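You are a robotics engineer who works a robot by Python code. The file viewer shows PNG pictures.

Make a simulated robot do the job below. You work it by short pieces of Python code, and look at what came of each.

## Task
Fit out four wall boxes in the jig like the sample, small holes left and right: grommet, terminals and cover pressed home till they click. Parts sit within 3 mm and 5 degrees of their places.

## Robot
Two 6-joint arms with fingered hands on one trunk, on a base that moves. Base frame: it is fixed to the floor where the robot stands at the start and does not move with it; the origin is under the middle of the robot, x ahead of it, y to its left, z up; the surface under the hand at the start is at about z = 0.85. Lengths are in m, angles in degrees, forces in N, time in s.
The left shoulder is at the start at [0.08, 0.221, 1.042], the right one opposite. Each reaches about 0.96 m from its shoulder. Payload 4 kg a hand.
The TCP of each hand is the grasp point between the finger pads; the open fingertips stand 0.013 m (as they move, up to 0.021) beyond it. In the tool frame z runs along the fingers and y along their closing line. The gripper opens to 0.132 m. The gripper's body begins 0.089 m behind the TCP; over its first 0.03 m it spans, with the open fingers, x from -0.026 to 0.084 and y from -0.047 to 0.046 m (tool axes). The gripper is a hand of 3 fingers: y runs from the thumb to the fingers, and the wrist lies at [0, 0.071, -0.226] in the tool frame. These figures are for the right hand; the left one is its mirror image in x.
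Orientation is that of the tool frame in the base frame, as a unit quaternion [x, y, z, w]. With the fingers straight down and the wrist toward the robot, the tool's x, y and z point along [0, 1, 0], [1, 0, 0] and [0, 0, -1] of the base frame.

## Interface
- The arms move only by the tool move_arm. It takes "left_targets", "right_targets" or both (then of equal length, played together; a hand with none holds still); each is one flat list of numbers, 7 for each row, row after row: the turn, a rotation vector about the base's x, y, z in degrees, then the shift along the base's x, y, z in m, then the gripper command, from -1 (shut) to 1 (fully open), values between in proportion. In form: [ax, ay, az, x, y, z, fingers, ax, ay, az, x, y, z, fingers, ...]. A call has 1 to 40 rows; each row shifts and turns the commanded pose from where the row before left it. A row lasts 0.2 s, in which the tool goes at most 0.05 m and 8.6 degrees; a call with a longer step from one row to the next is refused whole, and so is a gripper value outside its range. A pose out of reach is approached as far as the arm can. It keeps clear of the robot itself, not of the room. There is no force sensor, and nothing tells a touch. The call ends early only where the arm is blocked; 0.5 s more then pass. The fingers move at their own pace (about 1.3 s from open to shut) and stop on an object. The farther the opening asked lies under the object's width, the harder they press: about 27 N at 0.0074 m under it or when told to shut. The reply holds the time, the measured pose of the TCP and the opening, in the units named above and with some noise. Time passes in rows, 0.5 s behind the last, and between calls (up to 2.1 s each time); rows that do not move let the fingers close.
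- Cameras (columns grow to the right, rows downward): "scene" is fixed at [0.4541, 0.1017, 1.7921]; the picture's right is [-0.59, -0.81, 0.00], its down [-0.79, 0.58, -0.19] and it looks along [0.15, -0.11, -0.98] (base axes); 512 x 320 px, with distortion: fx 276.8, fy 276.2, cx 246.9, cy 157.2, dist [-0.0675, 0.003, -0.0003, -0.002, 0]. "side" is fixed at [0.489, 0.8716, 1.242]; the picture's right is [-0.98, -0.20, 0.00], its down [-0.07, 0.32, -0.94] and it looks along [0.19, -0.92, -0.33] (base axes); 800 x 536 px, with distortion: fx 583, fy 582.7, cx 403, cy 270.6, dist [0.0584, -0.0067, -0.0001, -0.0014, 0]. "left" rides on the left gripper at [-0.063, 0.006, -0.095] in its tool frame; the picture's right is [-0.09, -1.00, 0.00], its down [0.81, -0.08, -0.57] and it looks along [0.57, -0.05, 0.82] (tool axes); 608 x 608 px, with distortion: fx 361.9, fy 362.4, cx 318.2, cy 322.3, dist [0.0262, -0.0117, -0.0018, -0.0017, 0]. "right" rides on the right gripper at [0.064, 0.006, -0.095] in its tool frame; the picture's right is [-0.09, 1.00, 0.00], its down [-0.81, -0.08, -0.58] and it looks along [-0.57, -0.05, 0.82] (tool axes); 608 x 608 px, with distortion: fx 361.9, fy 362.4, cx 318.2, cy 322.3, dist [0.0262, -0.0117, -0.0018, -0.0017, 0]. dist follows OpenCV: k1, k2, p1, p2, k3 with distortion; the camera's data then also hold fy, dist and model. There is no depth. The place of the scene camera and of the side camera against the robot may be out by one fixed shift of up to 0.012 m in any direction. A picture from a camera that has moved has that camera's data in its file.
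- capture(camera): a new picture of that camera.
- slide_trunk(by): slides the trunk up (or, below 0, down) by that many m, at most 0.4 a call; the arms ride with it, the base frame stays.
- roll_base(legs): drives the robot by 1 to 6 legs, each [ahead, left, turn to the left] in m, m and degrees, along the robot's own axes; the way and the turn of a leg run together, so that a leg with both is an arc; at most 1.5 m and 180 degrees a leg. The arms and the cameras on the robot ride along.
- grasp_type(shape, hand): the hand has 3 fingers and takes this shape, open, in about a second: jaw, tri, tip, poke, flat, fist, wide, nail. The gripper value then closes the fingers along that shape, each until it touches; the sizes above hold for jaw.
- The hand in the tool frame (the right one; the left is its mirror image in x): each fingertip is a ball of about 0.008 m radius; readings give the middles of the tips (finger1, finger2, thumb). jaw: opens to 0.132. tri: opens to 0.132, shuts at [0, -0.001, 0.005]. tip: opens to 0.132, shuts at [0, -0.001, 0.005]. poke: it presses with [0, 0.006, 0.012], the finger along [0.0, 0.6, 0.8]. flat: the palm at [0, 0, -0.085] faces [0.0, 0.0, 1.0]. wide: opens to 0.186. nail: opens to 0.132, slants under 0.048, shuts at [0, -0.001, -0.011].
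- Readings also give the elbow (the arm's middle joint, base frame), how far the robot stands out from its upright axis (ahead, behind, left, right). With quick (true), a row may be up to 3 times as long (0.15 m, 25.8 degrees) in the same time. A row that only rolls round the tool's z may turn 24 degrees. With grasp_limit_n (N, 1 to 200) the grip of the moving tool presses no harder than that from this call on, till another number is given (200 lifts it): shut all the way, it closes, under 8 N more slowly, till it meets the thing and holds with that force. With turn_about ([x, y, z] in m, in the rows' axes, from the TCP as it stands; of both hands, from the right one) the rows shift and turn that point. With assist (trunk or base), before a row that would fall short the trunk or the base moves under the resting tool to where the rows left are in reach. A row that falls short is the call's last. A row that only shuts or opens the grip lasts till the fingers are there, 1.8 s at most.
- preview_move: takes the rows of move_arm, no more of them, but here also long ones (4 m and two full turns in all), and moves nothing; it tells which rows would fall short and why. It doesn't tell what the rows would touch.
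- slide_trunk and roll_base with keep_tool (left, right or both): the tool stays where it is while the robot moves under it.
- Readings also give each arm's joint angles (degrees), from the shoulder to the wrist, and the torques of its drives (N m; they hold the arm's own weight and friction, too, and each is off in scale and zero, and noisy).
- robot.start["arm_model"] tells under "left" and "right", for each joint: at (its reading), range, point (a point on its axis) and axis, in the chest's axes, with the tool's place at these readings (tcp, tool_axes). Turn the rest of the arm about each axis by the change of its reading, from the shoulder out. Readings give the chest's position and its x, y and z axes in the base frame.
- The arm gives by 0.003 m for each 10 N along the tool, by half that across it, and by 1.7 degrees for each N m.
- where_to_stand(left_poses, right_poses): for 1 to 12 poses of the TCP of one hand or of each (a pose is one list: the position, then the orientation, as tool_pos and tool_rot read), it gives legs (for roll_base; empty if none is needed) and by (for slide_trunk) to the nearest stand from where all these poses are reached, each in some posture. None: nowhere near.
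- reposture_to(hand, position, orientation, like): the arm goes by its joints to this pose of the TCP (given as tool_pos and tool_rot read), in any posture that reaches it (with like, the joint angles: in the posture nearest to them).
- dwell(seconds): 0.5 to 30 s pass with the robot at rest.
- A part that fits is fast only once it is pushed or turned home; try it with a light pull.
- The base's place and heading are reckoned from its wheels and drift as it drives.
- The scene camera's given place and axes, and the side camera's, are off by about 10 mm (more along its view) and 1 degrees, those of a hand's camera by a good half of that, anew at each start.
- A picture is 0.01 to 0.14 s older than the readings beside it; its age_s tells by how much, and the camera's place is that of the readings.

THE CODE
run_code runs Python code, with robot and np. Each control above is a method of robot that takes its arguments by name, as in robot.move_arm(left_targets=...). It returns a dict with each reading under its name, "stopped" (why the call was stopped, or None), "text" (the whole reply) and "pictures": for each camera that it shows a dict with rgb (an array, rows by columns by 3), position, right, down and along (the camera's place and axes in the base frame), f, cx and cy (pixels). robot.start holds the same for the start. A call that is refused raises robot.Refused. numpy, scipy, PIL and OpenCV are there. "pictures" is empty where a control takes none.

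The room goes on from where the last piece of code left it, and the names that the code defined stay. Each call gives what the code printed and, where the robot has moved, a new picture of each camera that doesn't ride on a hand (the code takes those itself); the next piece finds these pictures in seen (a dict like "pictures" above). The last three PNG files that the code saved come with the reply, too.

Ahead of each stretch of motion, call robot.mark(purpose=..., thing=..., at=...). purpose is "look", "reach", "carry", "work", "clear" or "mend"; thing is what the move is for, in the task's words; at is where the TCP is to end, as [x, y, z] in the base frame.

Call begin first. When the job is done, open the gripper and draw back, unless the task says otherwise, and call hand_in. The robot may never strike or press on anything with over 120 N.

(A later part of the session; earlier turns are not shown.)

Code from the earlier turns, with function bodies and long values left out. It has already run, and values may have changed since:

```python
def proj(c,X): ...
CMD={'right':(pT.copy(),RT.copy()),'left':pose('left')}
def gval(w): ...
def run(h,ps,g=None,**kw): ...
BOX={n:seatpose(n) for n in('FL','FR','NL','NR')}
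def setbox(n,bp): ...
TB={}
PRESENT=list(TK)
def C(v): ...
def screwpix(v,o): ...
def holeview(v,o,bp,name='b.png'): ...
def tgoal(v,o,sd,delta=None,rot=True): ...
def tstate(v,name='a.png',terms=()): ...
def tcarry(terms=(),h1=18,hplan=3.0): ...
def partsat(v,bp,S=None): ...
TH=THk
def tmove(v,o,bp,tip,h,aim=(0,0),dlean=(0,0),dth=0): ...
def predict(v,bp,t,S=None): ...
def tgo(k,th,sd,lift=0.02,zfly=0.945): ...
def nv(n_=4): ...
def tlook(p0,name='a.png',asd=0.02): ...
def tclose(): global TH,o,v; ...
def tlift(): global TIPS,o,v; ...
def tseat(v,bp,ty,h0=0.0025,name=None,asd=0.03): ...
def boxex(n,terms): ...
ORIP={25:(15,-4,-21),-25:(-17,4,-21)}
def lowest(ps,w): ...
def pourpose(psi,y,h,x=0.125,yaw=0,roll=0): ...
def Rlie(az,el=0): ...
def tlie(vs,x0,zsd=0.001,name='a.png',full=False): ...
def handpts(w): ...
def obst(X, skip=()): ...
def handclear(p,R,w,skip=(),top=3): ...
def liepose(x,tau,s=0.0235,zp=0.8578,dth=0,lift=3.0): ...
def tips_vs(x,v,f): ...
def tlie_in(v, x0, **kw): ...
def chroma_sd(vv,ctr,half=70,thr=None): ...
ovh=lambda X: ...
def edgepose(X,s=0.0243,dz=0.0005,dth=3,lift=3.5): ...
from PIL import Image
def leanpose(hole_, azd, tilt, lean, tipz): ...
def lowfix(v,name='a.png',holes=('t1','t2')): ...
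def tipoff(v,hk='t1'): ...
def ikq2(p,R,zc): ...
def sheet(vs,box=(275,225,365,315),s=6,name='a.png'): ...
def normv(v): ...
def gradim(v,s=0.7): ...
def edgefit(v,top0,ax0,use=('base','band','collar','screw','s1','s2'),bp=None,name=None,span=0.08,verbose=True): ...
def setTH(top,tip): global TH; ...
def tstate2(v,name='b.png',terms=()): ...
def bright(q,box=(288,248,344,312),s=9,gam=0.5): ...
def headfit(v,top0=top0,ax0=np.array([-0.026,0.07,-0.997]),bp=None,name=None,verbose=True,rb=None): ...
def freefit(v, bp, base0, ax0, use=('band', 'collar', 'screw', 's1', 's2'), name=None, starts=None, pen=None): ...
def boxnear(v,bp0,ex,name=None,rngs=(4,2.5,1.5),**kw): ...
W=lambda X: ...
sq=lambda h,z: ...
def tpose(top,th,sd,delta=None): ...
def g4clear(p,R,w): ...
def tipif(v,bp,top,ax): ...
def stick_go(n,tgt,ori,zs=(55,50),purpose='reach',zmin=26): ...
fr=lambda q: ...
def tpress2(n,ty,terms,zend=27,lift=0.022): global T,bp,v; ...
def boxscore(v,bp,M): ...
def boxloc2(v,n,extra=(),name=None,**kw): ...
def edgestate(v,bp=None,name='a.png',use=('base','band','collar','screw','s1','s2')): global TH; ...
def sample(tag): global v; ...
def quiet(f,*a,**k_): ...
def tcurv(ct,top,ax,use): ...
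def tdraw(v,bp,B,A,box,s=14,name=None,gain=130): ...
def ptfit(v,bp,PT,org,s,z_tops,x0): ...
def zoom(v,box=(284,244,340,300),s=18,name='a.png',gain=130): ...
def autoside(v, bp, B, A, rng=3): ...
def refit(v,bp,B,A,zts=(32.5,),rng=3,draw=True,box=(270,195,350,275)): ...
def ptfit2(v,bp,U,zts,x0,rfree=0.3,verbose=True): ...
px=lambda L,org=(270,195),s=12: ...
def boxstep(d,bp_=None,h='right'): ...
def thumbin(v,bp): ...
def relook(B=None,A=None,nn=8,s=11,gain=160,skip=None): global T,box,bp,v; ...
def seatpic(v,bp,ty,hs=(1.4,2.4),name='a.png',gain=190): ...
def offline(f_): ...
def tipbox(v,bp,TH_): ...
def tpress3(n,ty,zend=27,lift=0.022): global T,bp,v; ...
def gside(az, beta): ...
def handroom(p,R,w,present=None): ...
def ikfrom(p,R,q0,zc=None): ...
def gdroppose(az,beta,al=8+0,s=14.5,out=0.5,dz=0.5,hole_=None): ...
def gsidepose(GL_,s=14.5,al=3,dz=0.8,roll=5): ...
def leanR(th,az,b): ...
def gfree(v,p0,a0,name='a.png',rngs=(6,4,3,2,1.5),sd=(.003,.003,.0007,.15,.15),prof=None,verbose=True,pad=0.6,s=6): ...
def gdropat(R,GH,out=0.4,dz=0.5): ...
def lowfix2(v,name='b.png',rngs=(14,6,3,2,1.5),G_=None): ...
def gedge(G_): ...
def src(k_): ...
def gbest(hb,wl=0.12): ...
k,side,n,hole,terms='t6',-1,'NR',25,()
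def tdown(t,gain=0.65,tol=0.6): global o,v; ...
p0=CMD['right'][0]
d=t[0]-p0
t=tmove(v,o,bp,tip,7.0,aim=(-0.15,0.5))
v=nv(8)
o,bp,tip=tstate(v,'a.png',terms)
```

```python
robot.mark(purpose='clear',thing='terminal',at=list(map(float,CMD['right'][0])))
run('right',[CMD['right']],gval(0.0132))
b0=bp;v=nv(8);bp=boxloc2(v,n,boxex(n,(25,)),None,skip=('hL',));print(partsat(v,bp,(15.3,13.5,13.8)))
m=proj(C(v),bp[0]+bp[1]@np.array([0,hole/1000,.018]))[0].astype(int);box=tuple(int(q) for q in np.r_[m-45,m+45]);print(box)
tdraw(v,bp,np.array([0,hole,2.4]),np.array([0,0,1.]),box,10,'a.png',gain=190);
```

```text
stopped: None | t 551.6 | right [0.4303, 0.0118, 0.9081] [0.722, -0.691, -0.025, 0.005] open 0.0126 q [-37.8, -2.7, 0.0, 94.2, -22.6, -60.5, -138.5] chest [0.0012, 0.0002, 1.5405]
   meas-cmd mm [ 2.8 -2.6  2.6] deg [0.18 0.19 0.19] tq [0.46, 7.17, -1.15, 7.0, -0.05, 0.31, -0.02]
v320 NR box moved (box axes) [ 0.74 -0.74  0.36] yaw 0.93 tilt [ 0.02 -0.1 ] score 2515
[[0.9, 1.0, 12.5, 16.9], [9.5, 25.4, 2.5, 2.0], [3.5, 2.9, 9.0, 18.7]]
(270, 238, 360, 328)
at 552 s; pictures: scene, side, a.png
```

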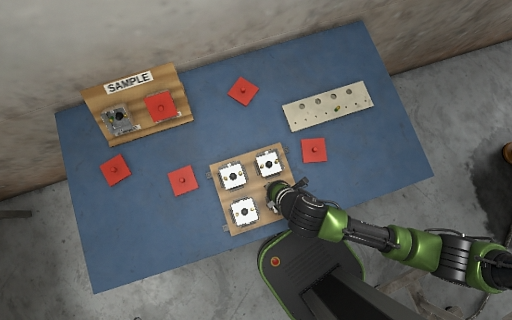

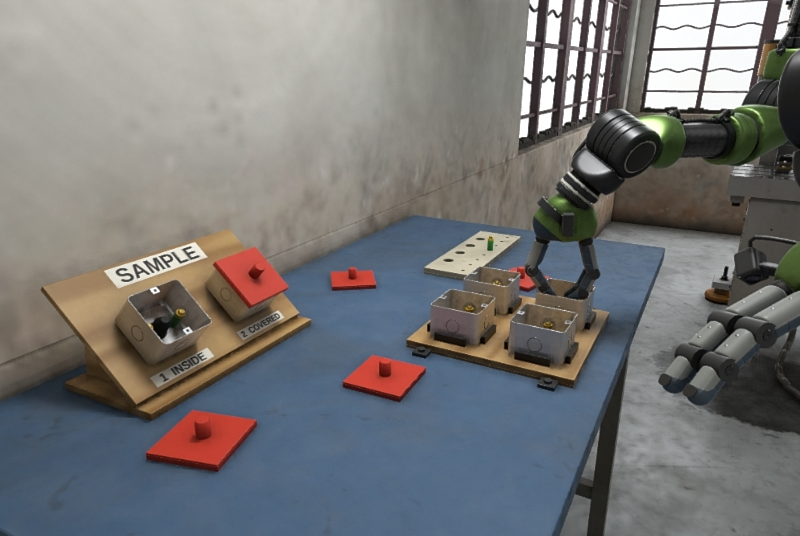

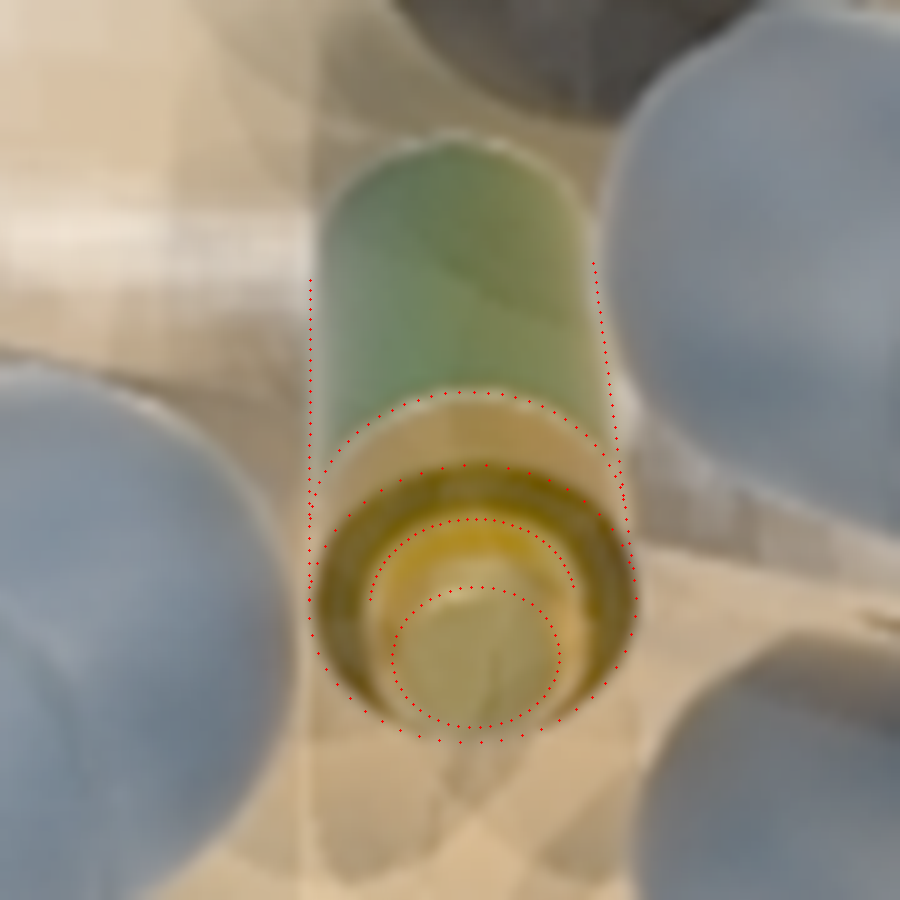

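```python
setbox(n,bp)
stick_go(n,(0,24.5),ORIP[25])
v=nv(6);bp=boxloc2(v,n,boxex(n,(25,)),'b.png',skip=('hL',));T=thumbin(v,bp);print(T.round(2))
p_,R_=tseat(v,bp,25,0.003);hh=(bp[1].T@(p_-bp[0]))[2]*1000
if 3.2<hh<4.4 and abs(T[0])<4 and abs(T[1]-24.5)<3:
    tpress2(n,25,(25,));seatpic(v,bp,25)
```

```text
13 [ 1.4  3.6  8.3 11.1 13.2 14.7 15.5 12.7  9. ]
ik err 0.0000 min [ -39.   -3.   94.  -23.  -84. -141.] max [ -37.   -2.  103.   -9.  -61. -137.]
stopped: None | t 554.8 | right [0.3619, 0.0154, 0.9463] [-0.688, 0.701, 0.156, -0.102] open 0.1314 q [-36.5, -2.3, 0.0, 101.4, -8.6, -81.9, -141.0] chest [0.001, 0.0002, 1.5405]
   meas-cmd mm [ 2.3 -3.   2.3] deg [0.11 0.11 0.32] tq [-0.77, 8.3, -1.12, 5.93, -0.02, 0.31, 0.02]
v321 NR box moved (box axes) [0.16 0.78 0.08] yaw -0.13 tilt [-0.09  0.13] score 1662
[ 1.57 21.49 52.14]
v321 terminal at y 25 base height 3.73 lean [-0.  -1.2] off [-0.33  0.03] res 0.17 n 71
at 555 s; pictures: scene, side, b.png
```

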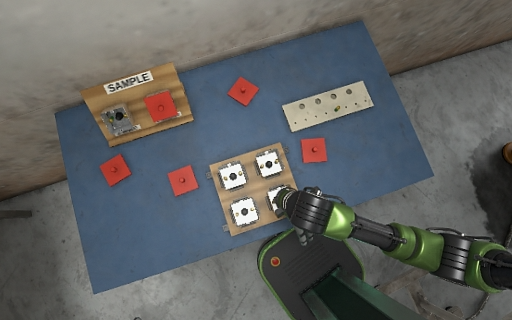

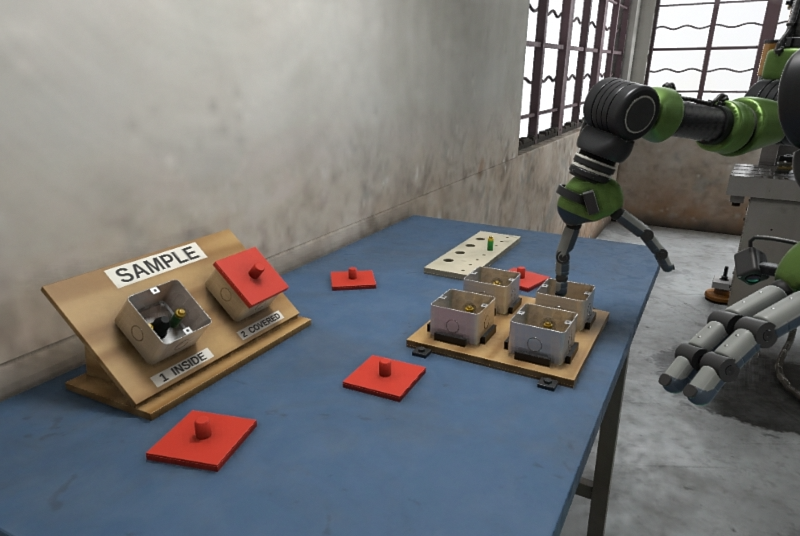

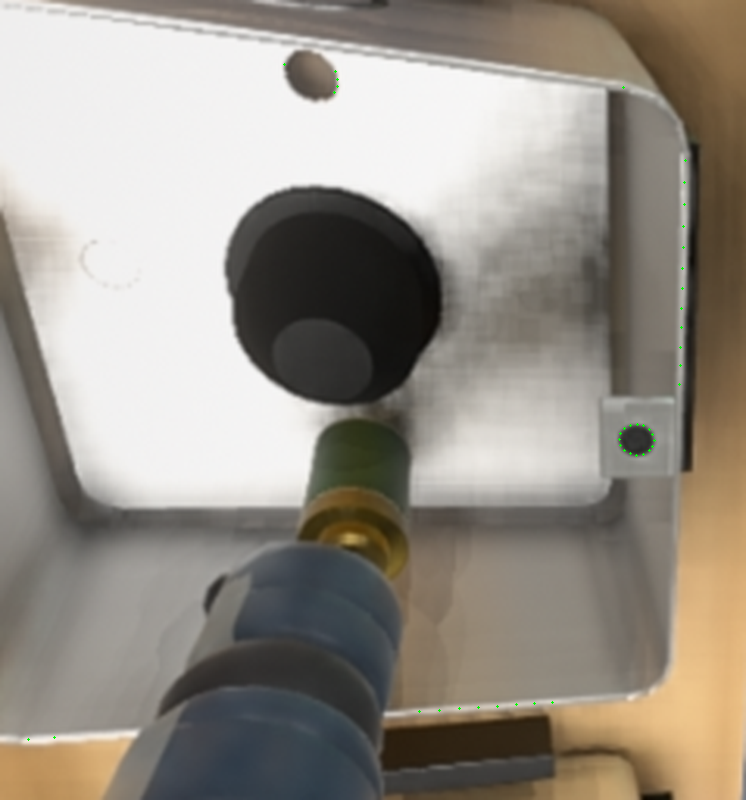

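```python
tpress2(n,25,(25,));seatpic(v,bp,25)
```

```text
stopped: None | t 556.5 | right [0.3599, 0.0188, 0.9285] [-0.69, 0.705, 0.141, -0.085] open 0.1307 q [-37.8, -3.2, 0.0, 99.3, -10.6, -77.0, -138.8] chest [-0.0012, 0.0007, 1.5414]
   meas-cmd mm [ 3.6 -3.2  9.7] deg [ 0.19 -2.53  0.04] tq [-0.68, 0.6, -1.36, -0.52, 0.39, -0.44, -0.01]
force [ 2.4131  1.0736 16.5186]
v322 NR box shift [-0.67 -0.39 -0.18] yaw 0.05 tilt [-0.1 -0.1] {'hR': (4, 0.05), 'lN': (16, 0.09), 'rim': (17, 0.23)}
   thumb [ 1.02 25.71 37.23]
v322 terminal at y 25 base height 2.55 lean [-0.  -1.3] off [-0.15  0.02] res 0.11 n 62
stopped: None | t 557.6 | right [0.3609, 0.0166, 0.9424] [-0.688, 0.702, 0.155, -0.102] open 0.1321 q [-36.9, -2.1, 0.0, 100.5, -8.8, -81.2, -140.5] chest [0.0023, -0.0003, 1.5406]
   meas-cmd mm [ 1.8 -5.3  1.6] deg [0.02 0.02 0.25] tq [-0.26, 8.07, -1.5, 6.56, 0.09, 0.16, 0.04]
v323 NR box shift [-0.82  1.23 -0.31] yaw 0.04 tilt [-0.05 -0.02] {'hR': (9, 0.19), 'lN': (16, 0.04), 'rim': (24, 0.02)}
   thumb [ 0.52 24.33 48.01]
v323 terminal at y 25 base height 2.69 lean [-0.2 -1.4] off [-0.07  0.02] res 0.17 n 44
at 558 s; pictures: scene, side, b.png, a.png
```

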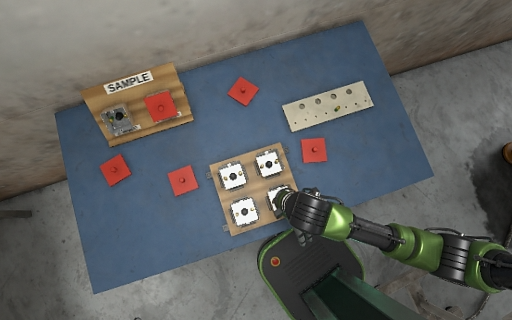

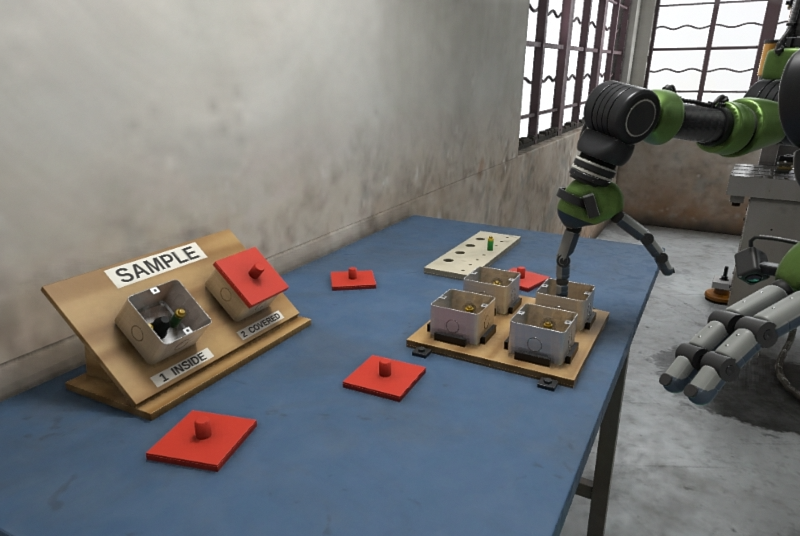

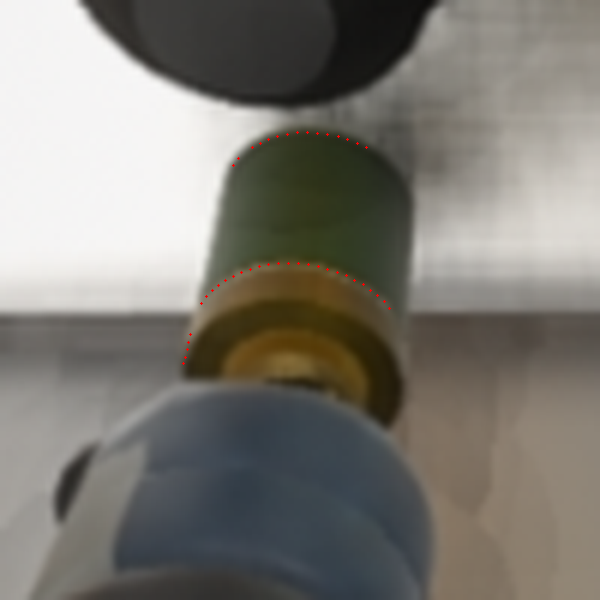

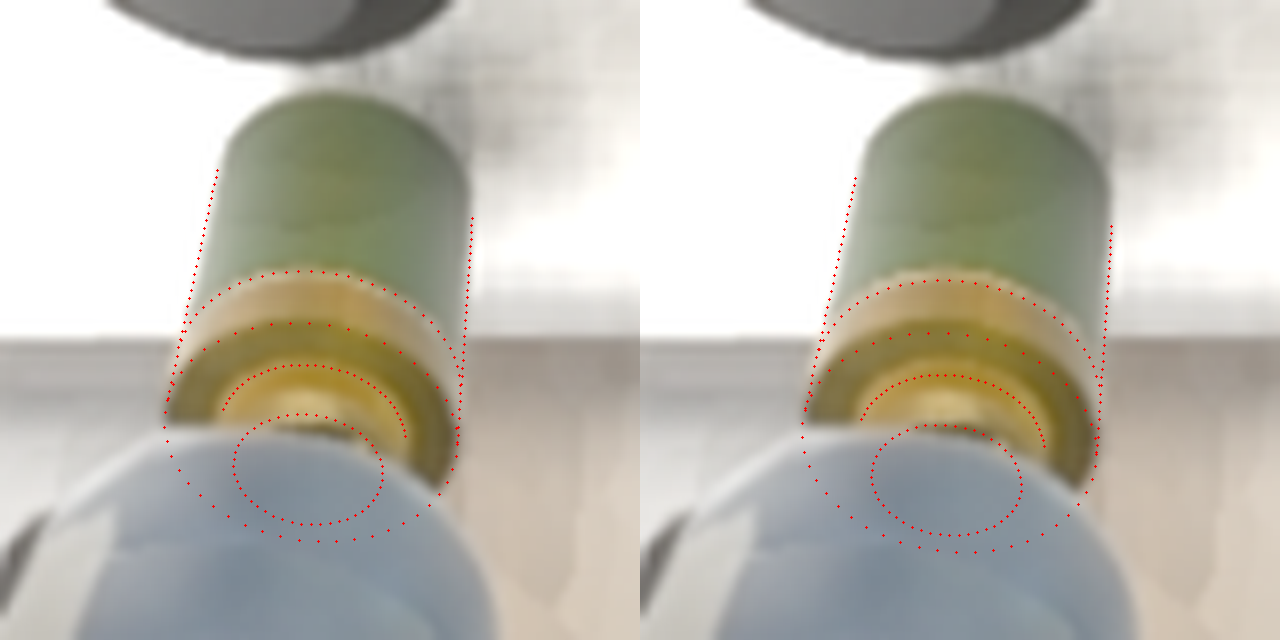

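```python
setbox(n,bp)
k,side,n,hole,terms='t5',1,'NR',-25,(25,)
tgo(k,-38,side,lift=0.02,zfly=0.95)
v,o=tlook(TB[k]);t=tgoal(v,o,side)
e=t[0]-CMD['right'][0]
if np.abs(e[:2]).max()<0.005:
    ok=tdown(t,0.75);print(ok)
    if ok: offline(tclose())
```

```text
ik err 0.0000 min [ -37.   -4.   76.  -18.  -84. -152.] max [  11.   11.  105.   -9.  -56. -140.]
stopped: None | t 561.7 | right [0.5618, -0.3434, 0.9091] [-0.441, 0.897, 0.038, -0.022] open 0.0173 q [11.6, 10.9, 0.0, 78.7, -17.4, -58.6, -149.1] chest [0.0026, 0.0003, 1.5414]
   meas-cmd mm [ 1.9 -3.2  1.5] deg [-0.01  0.08  0.28] tq [-0.59, 11.84, -1.71, 7.36, -0.27, 0.41, 0.07]
v324 fix [ 0.24  0.41 -0.84] [ 0.13  0.13 -0.02] ['e+', 'e-', 'f+', 'h1', 'h2', 'h3', 'h4', 'st1', 'st2', 'st4', 'st6', 'st7'] 0.15
v324 terminal [ 0.555  -0.3468  0.8622] axis [0.001 0.001 1.   ] lean 0.1 top in tool [ 5.13  2.33 18.05] [ 0.004  0.088 -0.996] res 0.10 n [28, 30, 26, 36]
   move [ -1.89   3.08 -14.51] top in tool [ 5.13  2.33 18.05] want [6.5  0.27 3.3 ]
stopped: None | t 562.7 | right [0.5601, -0.3406, 0.8959] [-0.44, 0.897, 0.037, -0.022] open 0.0173 q [11.4, 10.9, 0.0, 76.6, -18.0, -56.7, -148.0] chest [0.0027, 0.0003, 1.5414]
   meas-cmd mm [ 1.6 -2.7  2.6] deg [-0.05  0.17  0.12] tq [-0.13, 11.55, -1.39, 6.85, -0.19, 0.5, 0.06]
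v325 fix [ 1.6   0.27 -0.74] [0.07 0.13 0.02] ['e+', 'e-', 'f+', 'h1', 'h2', 'h3', 'h4', 'st1', 'st2', 'st3', 'st6', 'st7'] 0.18
v325 terminal [ 0.5551 -0.3468  0.8622] axis [-0.001  0.     1.   ] lean 0.0 top in tool [6.47 0.85 5.33] [ 0.007  0.09  -0.996] res 0.10 n [28, 40, 28, 33]
   move [-0.59  0.47 -1.98] top in tool [6.47 0.85 5.33] want [6.5  0.28 3.3 ]
stopped: None | t 563.2 | right [0.5604, -0.3398, 0.8924] [-0.441, 0.896, 0.038, -0.021] open 0.0173 q [11.2, 10.9, 0.0, 76.2, -18.2, -56.3, -147.7] chest [0.0026, 0.0004, 1.5414]
   meas-cmd mm [ 2.5 -2.3  1.1] deg [0.11 0.12 0.27] tq [-0.23, 11.74, -1.08, 6.56, -0.25, 0.49, 0.04]
v326 fix [0.73 1.44 0.24] [ 0.04  0.16 -0.02] ['e+', 'e-', 'f+', 'h1', 'h2', 'h3', 'h4', 'st1', 'st2', 'st3', 'st6', 'st7'] 0.19
v326 terminal [ 0.5551 -0.3468  0.8622] axis [ 0.    -0.001  1.   ] lean 0.1 top in tool [ 6.97 -0.26  2.33] [ 0.007  0.089 -0.996] res 0.09 n [28, 43, 28, 30]
   move [ 0.2  -0.75  0.92] top in tool [ 6.97 -0.26  2.33] want [6.5  0.28 3.3 ]
stopped: None | t 563.8 | right [0.5605, -0.3411, 0.8941] [-0.441, 0.897, 0.037, -0.021] open 0.0173 q [11.3, 10.9, 0.0, 76.3, -18.1, -56.4, -147.9] chest [0.0026, 0.0003, 1.5414]
   meas-cmd mm [ 2.4 -2.9  1.8] deg [0.   0.07 0.22] tq [0.08, 11.18, -1.4, 7.25, -0.14, 0.32, -0.05]
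v327 fix [ 0.71 -0.68  1.13] [0.1  0.13 0.02] ['e+', 'e-', 'f+', 'h1', 'h2', 'h3', 'h4', 'st1', 'st2', 'st3', 'st6', 'st7'] 0.17
v327 terminal [ 0.555  -0.3468  0.8622] axis [0.002 0.001 1.   ] lean 0.1 top in tool [6.51 0.51 3.49] [ 0.004  0.088 -0.996] res 0.10 n [28, 42, 28, 33]
   move [-0.2   0.14 -0.18] top in tool [6.51 0.51 3.49] want [6.5  0.28 3.3 ]
True
stopped: None | t 564.9 | right [0.5603, -0.3411, 0.8941] [-0.441, 0.896, 0.038, -0.021] open 0.0083 q [11.3, 10.9, 0.0, 76.3, -18.1, -56.4, -147.9] chest [0.0026, 0.0004, 1.5414]
   meas-cmd mm [ 2.2 -2.9  1.8] deg [0.11 0.12 0.27] tq [-0.2, 12.12, -1.04, 6.73, -0.21, 0.45, -0.01]
v328 fix [ 0.75 -0.73  1.13] [ 0.1   0.14 -0.01] ['e+', 'e-', 'f+', 'h1', 'h2', 'h3', 'h4', 'st1', 'st2', 'st3', 'st6', 'st7'] 0.16
v328 terminal [ 0.5558 -0.3468  0.8622] axis [-0.028  0.011  1.   ] lean 1.7 top in tool [6.3  0.54 3.5 ] [ 0.015  0.118 -0.993] res 0.12 n [28, 19, 22, 33]
(array([316.68, 287.61]), np.float64(2.84), 0.12)
   tips A,B,T (y,z) [[12.61, 4.53], [10.45, 5.21], [-12.46, 3.45]] read [ 12.2  10.3 -11.5]
outside the line by 0.07 span 27.8
at 565 s; pictures: scene, side, a.png
```

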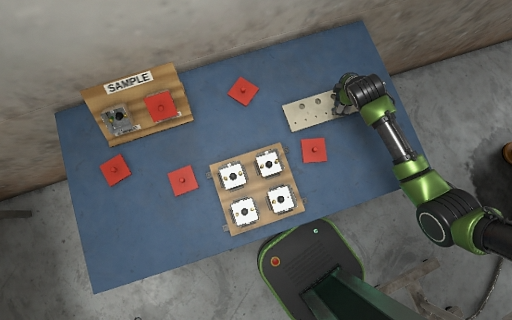

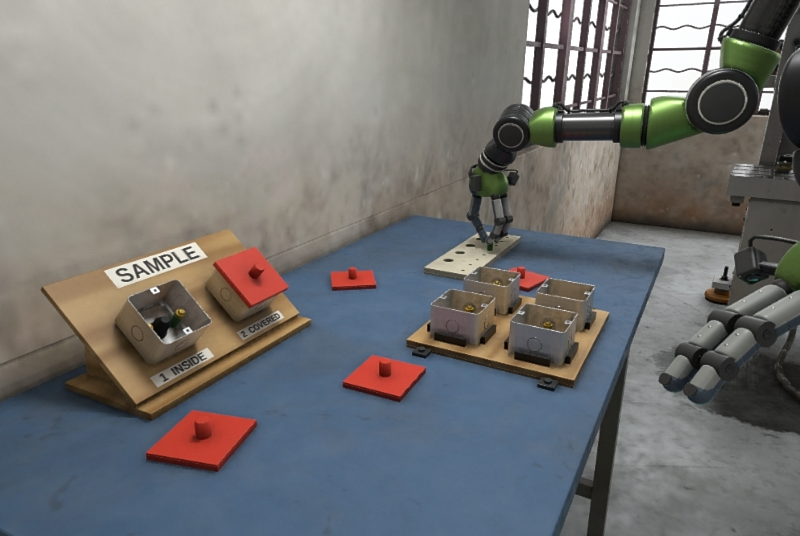

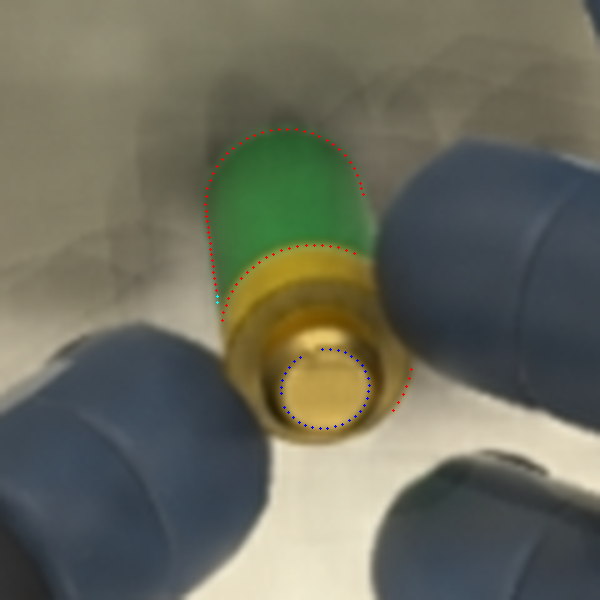

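```python
ok=tlift();print(ok,PRESENT)
if ok:
    edgestate(v,name=None)
    ps=tcarry(terms,h1=38,hplan=7.5)
    run('right',ps)
    v=nv(8);edgestate(v,BOX[n]);o,bp,tip=tstate2(v,'b.png',terms);print(screwpix(v,o))
```

```text
stopped: None | t 566.0 | right [0.5596, -0.3416, 0.9099] [-0.441, 0.897, 0.037, -0.021] open 0.008 q [11.4, 10.4, 0.0, 79.5, -17.5, -59.0, -148.9] chest [0.0024, 0.0004, 1.5414]
   meas-cmd mm [ 1.5 -3.4  1.6] deg [0.   0.07 0.22] tq [0.05, 11.64, -1.27, 7.45, -0.04, 0.37, -0.04]
v329 fix [ 0.53  0.68 -0.7 ] [ 0.14  0.08 -0.03] ['e+', 'e-', 'f+', 'h1', 'h2', 'h3', 'h4', 'st1', 'st2', 'st5', 'st6', 'st7'] 0.14
v329 terminal [ 0.5554 -0.3471  0.8777] axis [-0.032  0.006  0.999] lean 1.8 top in tool [6.31 0.38 3.48] [ 0.019  0.117 -0.993] res 0.15 n [28, 19, 22, 32]
   screw (array([316.12, 287.64]), np.float64(2.84), 0.13)
   tips A,B,T (y,z) [[12.28, 4.41], [9.89, 5.36], [-12.46, 3.49]] read [ 12.2  10.3 -11.5]
True []
v329 top [6.51 0.28 3.48] axis [ 0.019  0.116 -0.993] tip [ 5.89 -3.54 36.25] score 288.1 {'base': 33, 'band': 24, 'collar': 24, 'screw': 41, 's1': 11, 's2': 3}
   h 7.5 th, lean [-23.4  -3.    3. ] [  1.4 -17.4  44.8] [[0.9, 1.6, 2.2], [-0.1, 0.7, 1.8]]
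ik err 0.0000 min [ -40.   -2.   82.  -37.  -95. -149.] max [  11.   10.  103.  -17.  -61. -103.]
stopped: None | t 570.8 | right [0.4193, -0.0248, 0.9423] [-0.415, 0.909, 0.013, -0.032] open 0.008 q [-38.9, 0.6, 0.0, 96.4, -36.9, -91.4, -104.0] chest [0.0021, 0.0013, 1.5409]
   meas-cmd mm [ 2.5 -4.3  3.4] deg [ 0.03  0.17 -0.06] tq [-0.04, 8.31, -1.14, 7.52, -0.37, 0.11, -0.02]
v330 top [6.28 0.24 3.48] axis [ 0.023  0.106 -0.994] tip [ 5.52 -3.25 36.29] score 305.2 {'base': 33, 'band': 24, 'collar': 24, 'screw': 40, 's1': 11, 's2': 3}
v330 NR box moved (box axes) [-0.02 -1.98  0.01] yaw 0.15 tilt [0.01 0.06] score 1811
   pin tip from hole [ 2.22 -0.68 40.32] lean [-2.3  2.4] tcp [  3.8 -18.6  77.7] room [16.4 17.8 25.8] [15.7 18.2 23.4]
(array([315.74, 287.75]), np.float64(3.03), 0.08)
at 571 s; pictures: scene, side, a.png, b.png
```

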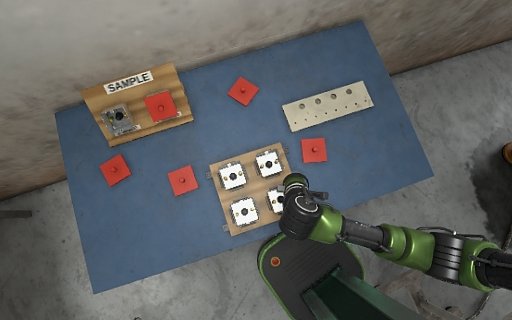

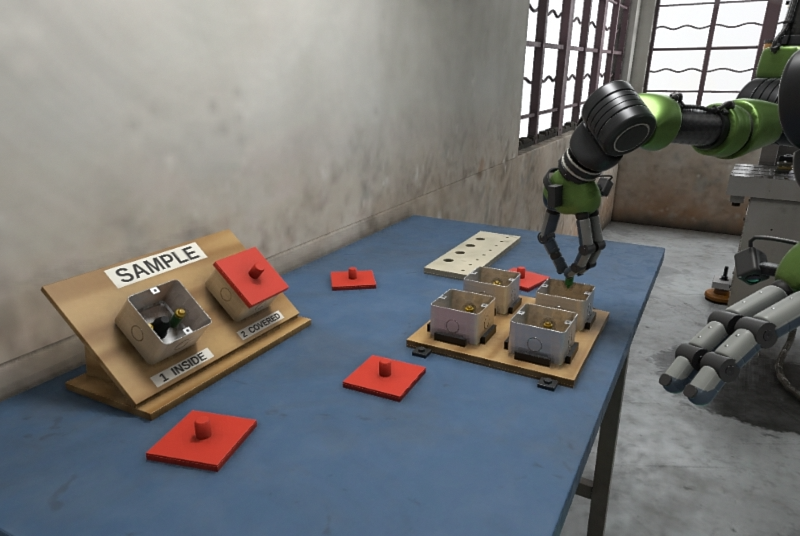

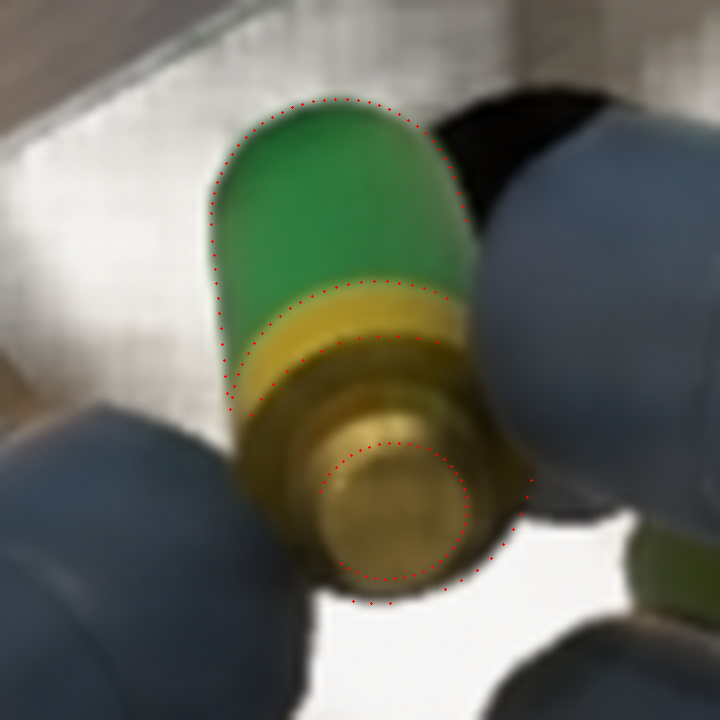

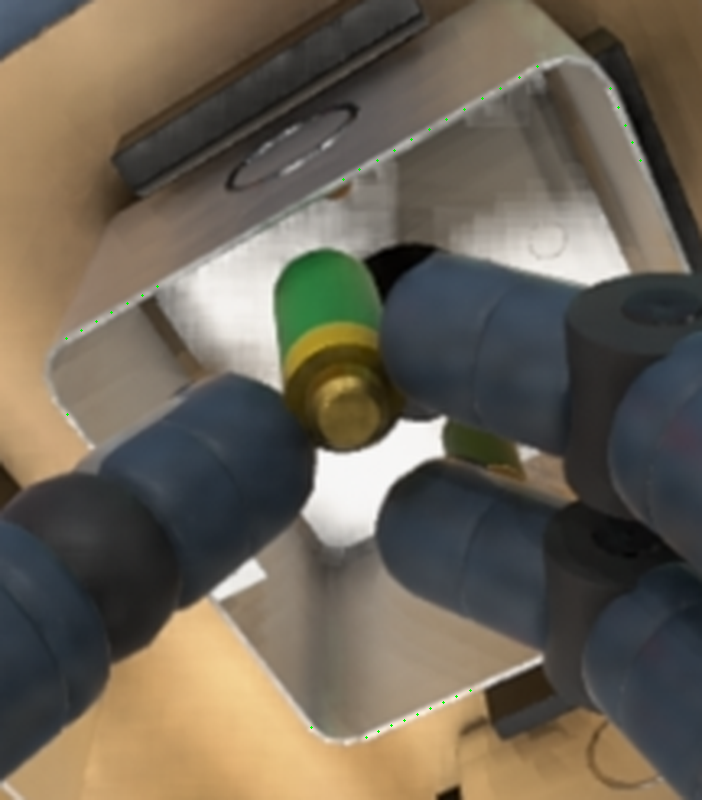

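```python
t=tmove(v,o,bp,tip,10.0,aim=(0.5,0.6),dlean=(0.4,-0.6));print(predict(v,bp,t),predict(v,bp,t,(15.3,13.5,13.8)))
p0=CMD['right'][0];d=t[0]-p0
run('right',[(p0+d*[a,a,b],t[1]) for a,b in ((0.6,0.25),(1,0.6),(1,0.87),(1,1))])
v=nv(10);o,bp,tip=tstate2(v,'b.png',terms);print(screwpix(v,o));print(partsat(v,bp),partsat(v,bp,(15.3,13.5,13.8)))
T_=edgefit(v,TH[0]+TH[1][:,2]*0.027,TH[1][:,2],use=('band','collar','screw','s1','s2'),bp=bp,name='a.png',span=0.02);print(tipbox(v,bp,T_))
```

```text
[[5.4, 2.7, 12.6, 16.2], [7.3, 4.8, 8.7, 19.0], [15.3, 25.8, 8.2, 5.7]] [[3.5, 1.6, 12.7, 18.2], [6.7, 5.3, 8.2, 19.1], [13.3, 25.0, 6.5, 6.0]]
stopped: None | t 571.9 | right [0.4175, -0.0229, 0.9128] [-0.416, 0.909, 0.018, -0.031] open 0.008 q [-38.8, 0.6, 0.0, 91.5, -36.3, -87.3, -100.9] chest [0.0021, 0.0013, 1.5409]
   meas-cmd mm [ 1.8 -3.7  4.2] deg [-0.09  0.1   0.02] tq [-0.14, 8.07, -1.35, 6.72, -0.39, 0.2, 0.01]
v331 NR box moved (box axes) [ 0.01 -0.95  1.25] yaw 0.11 tilt [-0.    0.02] score 2108
   pin tip from hole [ 0.68  0.91 10.32] lean [-2.   1.8] tcp [  2.5 -17.4  47.8] room [1.5 3.3 5.3] [0.3 3.6 4.8]
(array([315.7 , 288.03]), np.float64(3.05), 0.11)
[[5.5, 3.1, 12.3, 16.3], [7.6, 5.1, 8.7, 18.9], [15.6, 25.8, 8.5, 6.0]] [[3.7, 1.9, 12.4, 18.2], [7.0, 5.6, 8.1, 19.0], [13.6, 24.9, 6.8, 6.3]]
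v331 top [6.28 0.24 3.48] axis [-0.006  0.107 -0.994] tip [ 6.47 -3.29 36.29] score 166.6 {'band': 23, 'collar': 25, 'screw': 39, 's1': 8, 's2': 2}
(array([ 0.34,  0.03, 10.35]), array([-1.4,  3.3]))
at 572 s; pictures: scene, side, b.png, a.png
```

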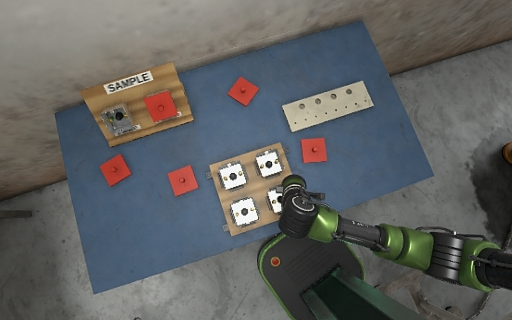

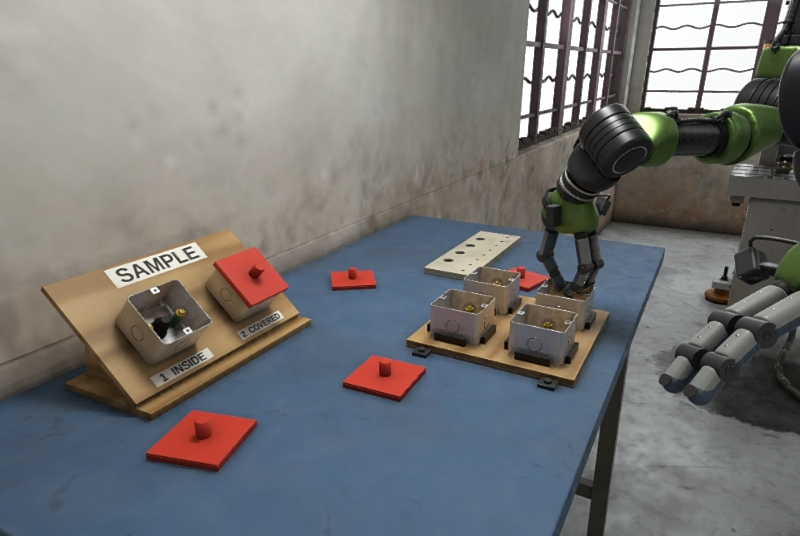

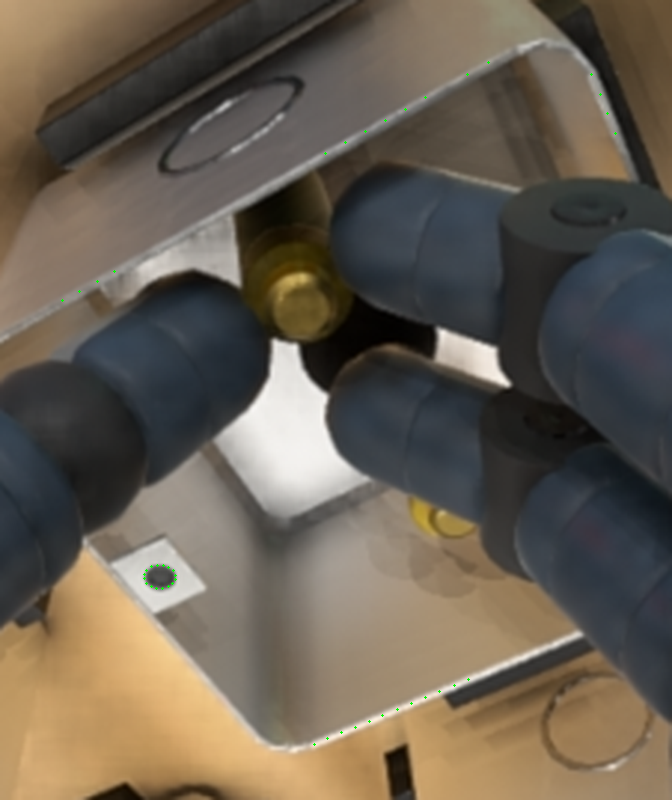

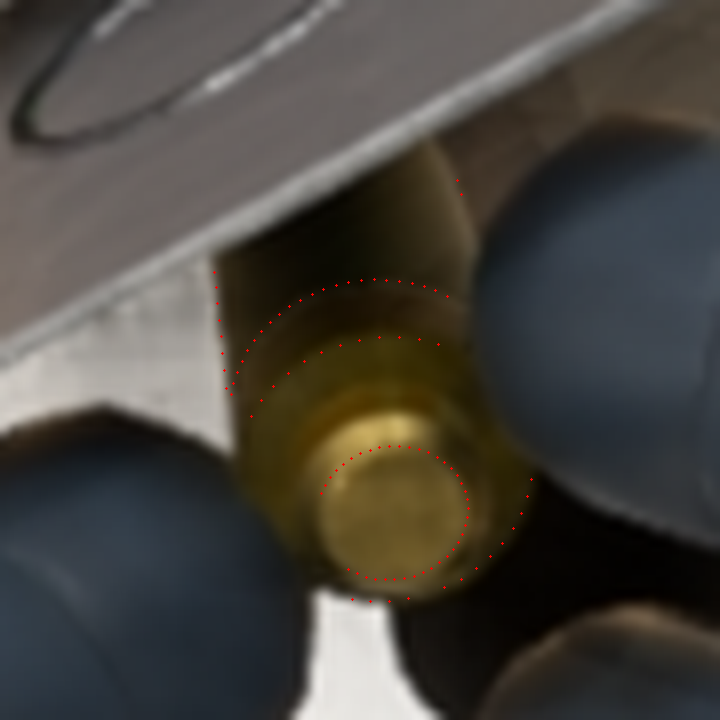

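```python
t=tmove(v,o,bp,tip,6.8,aim=(0.3,0.7));print(predict(v,bp,t),predict(v,bp,t,(15.3,13.5,13.8)))
p0=CMD['right'][0];d=t[0]-p0
run('right',[(p0+d*[1,1,0.7],t[1]),t])
v=nv(10);o,bp,tip=tstate2(v,'b.png',terms);print(screwpix(v,o));print(partsat(v,bp),partsat(v,bp,(15.3,13.5,13.8)))
W_=Image.new('RGB',(1440,720))
for i,vv in enumerate(('v331',v)): W_.paste(zoom(vv,(283,235,348,300),11,None,gain=90),(720*i,0))
W_.save('a.png')
```

```text
[[3.7, 1.8, 12.6, 14.5], [5.1, 4.8, 7.1, 17.4], [13.6, 24.8, 5.9, 2.5]] [[1.6, 0.8, 12.8, 16.5], [4.7, 5.3, 6.6, 17.6], [11.4, 23.8, 4.3, 2.8]]
stopped: None | t 572.7 | right [0.4175, -0.0232, 0.908] [-0.416, 0.909, 0.018, -0.031] open 0.008 q [-39.0, 0.6, 0.0, 90.8, -36.4, -86.8, -100.4] chest [0.0021, 0.0013, 1.5409]
   meas-cmd mm [ 2.3 -3.9  2.9] deg [-0.09  0.1   0.02] tq [-0.42, 8.23, -1.07, 6.35, -0.45, 0.08, -0.04]
v332 NR box moved (box axes) [ 1.01 -2.17  0.01] yaw 0.16 tilt [-0.01  0.09] score 2058
   pin tip from hole [-0.24  1.19  6.42] lean [-2.   1.9] tcp [  1.6 -17.   43.8] room [0.4 1.3 1.4] [-1.2  0.7  1.7]
(array([315.84, 287.99]), np.float64(3.02), 0.1)
[[3.9, 2.0, 12.2, 13.7], [4.5, 5.4, 6.3, 17.1], [13.0, 24.2, 5.2, 2.1]] [[1.8, 1.1, 12.4, 15.7], [4.1, 5.9, 5.8, 17.3], [10.7, 23.1, 3.7, 2.4]]
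at 573 s; pictures: scene, side, b.png, a.png
```

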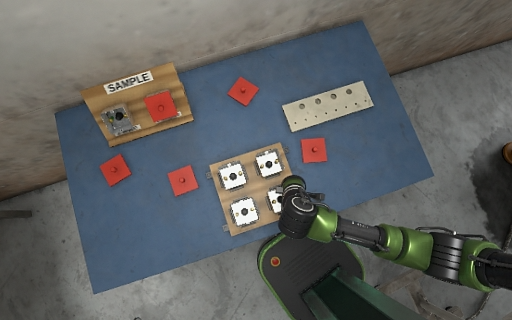

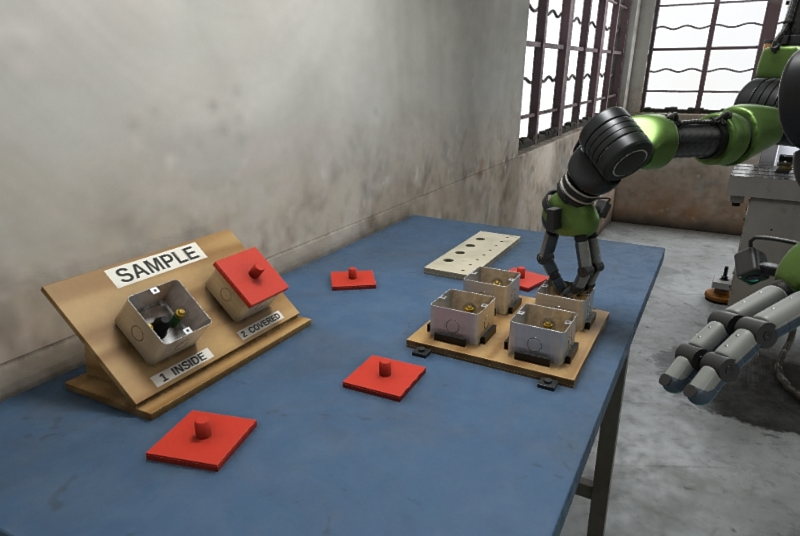

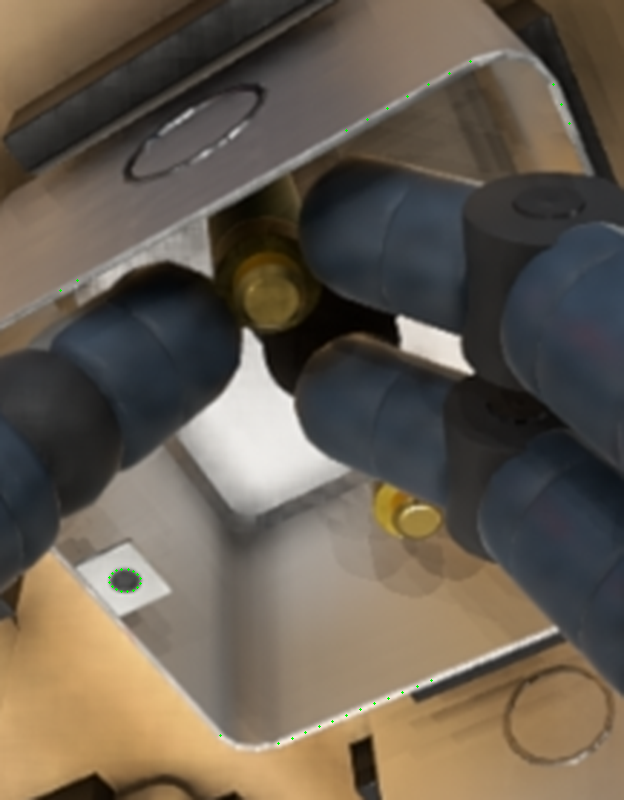

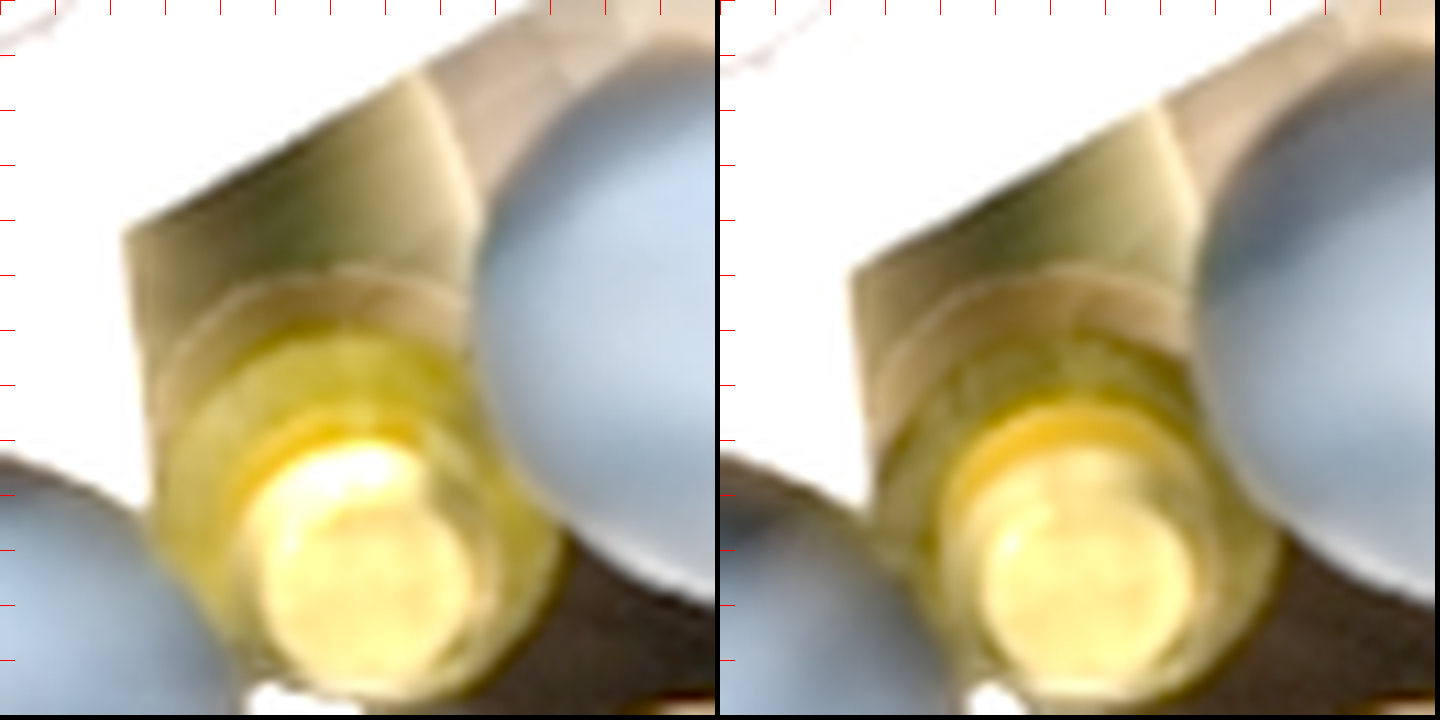

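```python
t=tmove(v,o,bp,tip,6.9,aim=(0.35,0.65))
run('right',[t,t])
v=nv(10);o,bp,tip=tstate2(v,'b.png',terms);print(screwpix(v,o));print(partsat(v,bp),partsat(v,bp,(15.3,13.5,13.8)))
W_=Image.new('RGB',(1440,720))
for i,vv in enumerate(('v332',v)): W_.paste(zoom(vv,(283,235,348,300),11,None,gain=90),(720*i,0))
W_.save('a.png')
```

```text
stopped: None | t 573.3 | right [0.4181, -0.0221, 0.9073] [-0.416, 0.909, 0.018, -0.031] open 0.008 q [-38.9, 0.5, 0.0, 90.9, -36.4, -86.7, -100.5] chest [0.0021, 0.0014, 1.5409]
   meas-cmd mm [ 2.5 -2.1  1.7] deg [-0.09  0.1   0.02] tq [0.21, 8.46, -0.94, 7.29, -0.52, -0.09, -0.13]
v333 NR box moved (box axes) [ 0.52 -2.77 -0.29] yaw -0.41 tilt [-0.03  0.07] score 2118
   pin tip from hole [-0.1   1.11  5.85] lean [-2.1  1.8] tcp [  1.6 -17.1  43.3] room [0.3 0.7 0.8] [-1.5  0.3  1.1]
(array([315.89, 287.95]), np.float64(3.03), 0.1)
[[3.5, 1.9, 12.1, 13.5], [3.9, 5.1, 6.4, 17.0], [12.5, 24.3, 4.6, 1.5]] [[1.5, 0.9, 12.3, 15.5], [3.6, 5.6, 6.0, 17.2], [10.2, 23.3, 3.1, 1.9]]
at 573 s; pictures: scene, side, b.png, a.png
```

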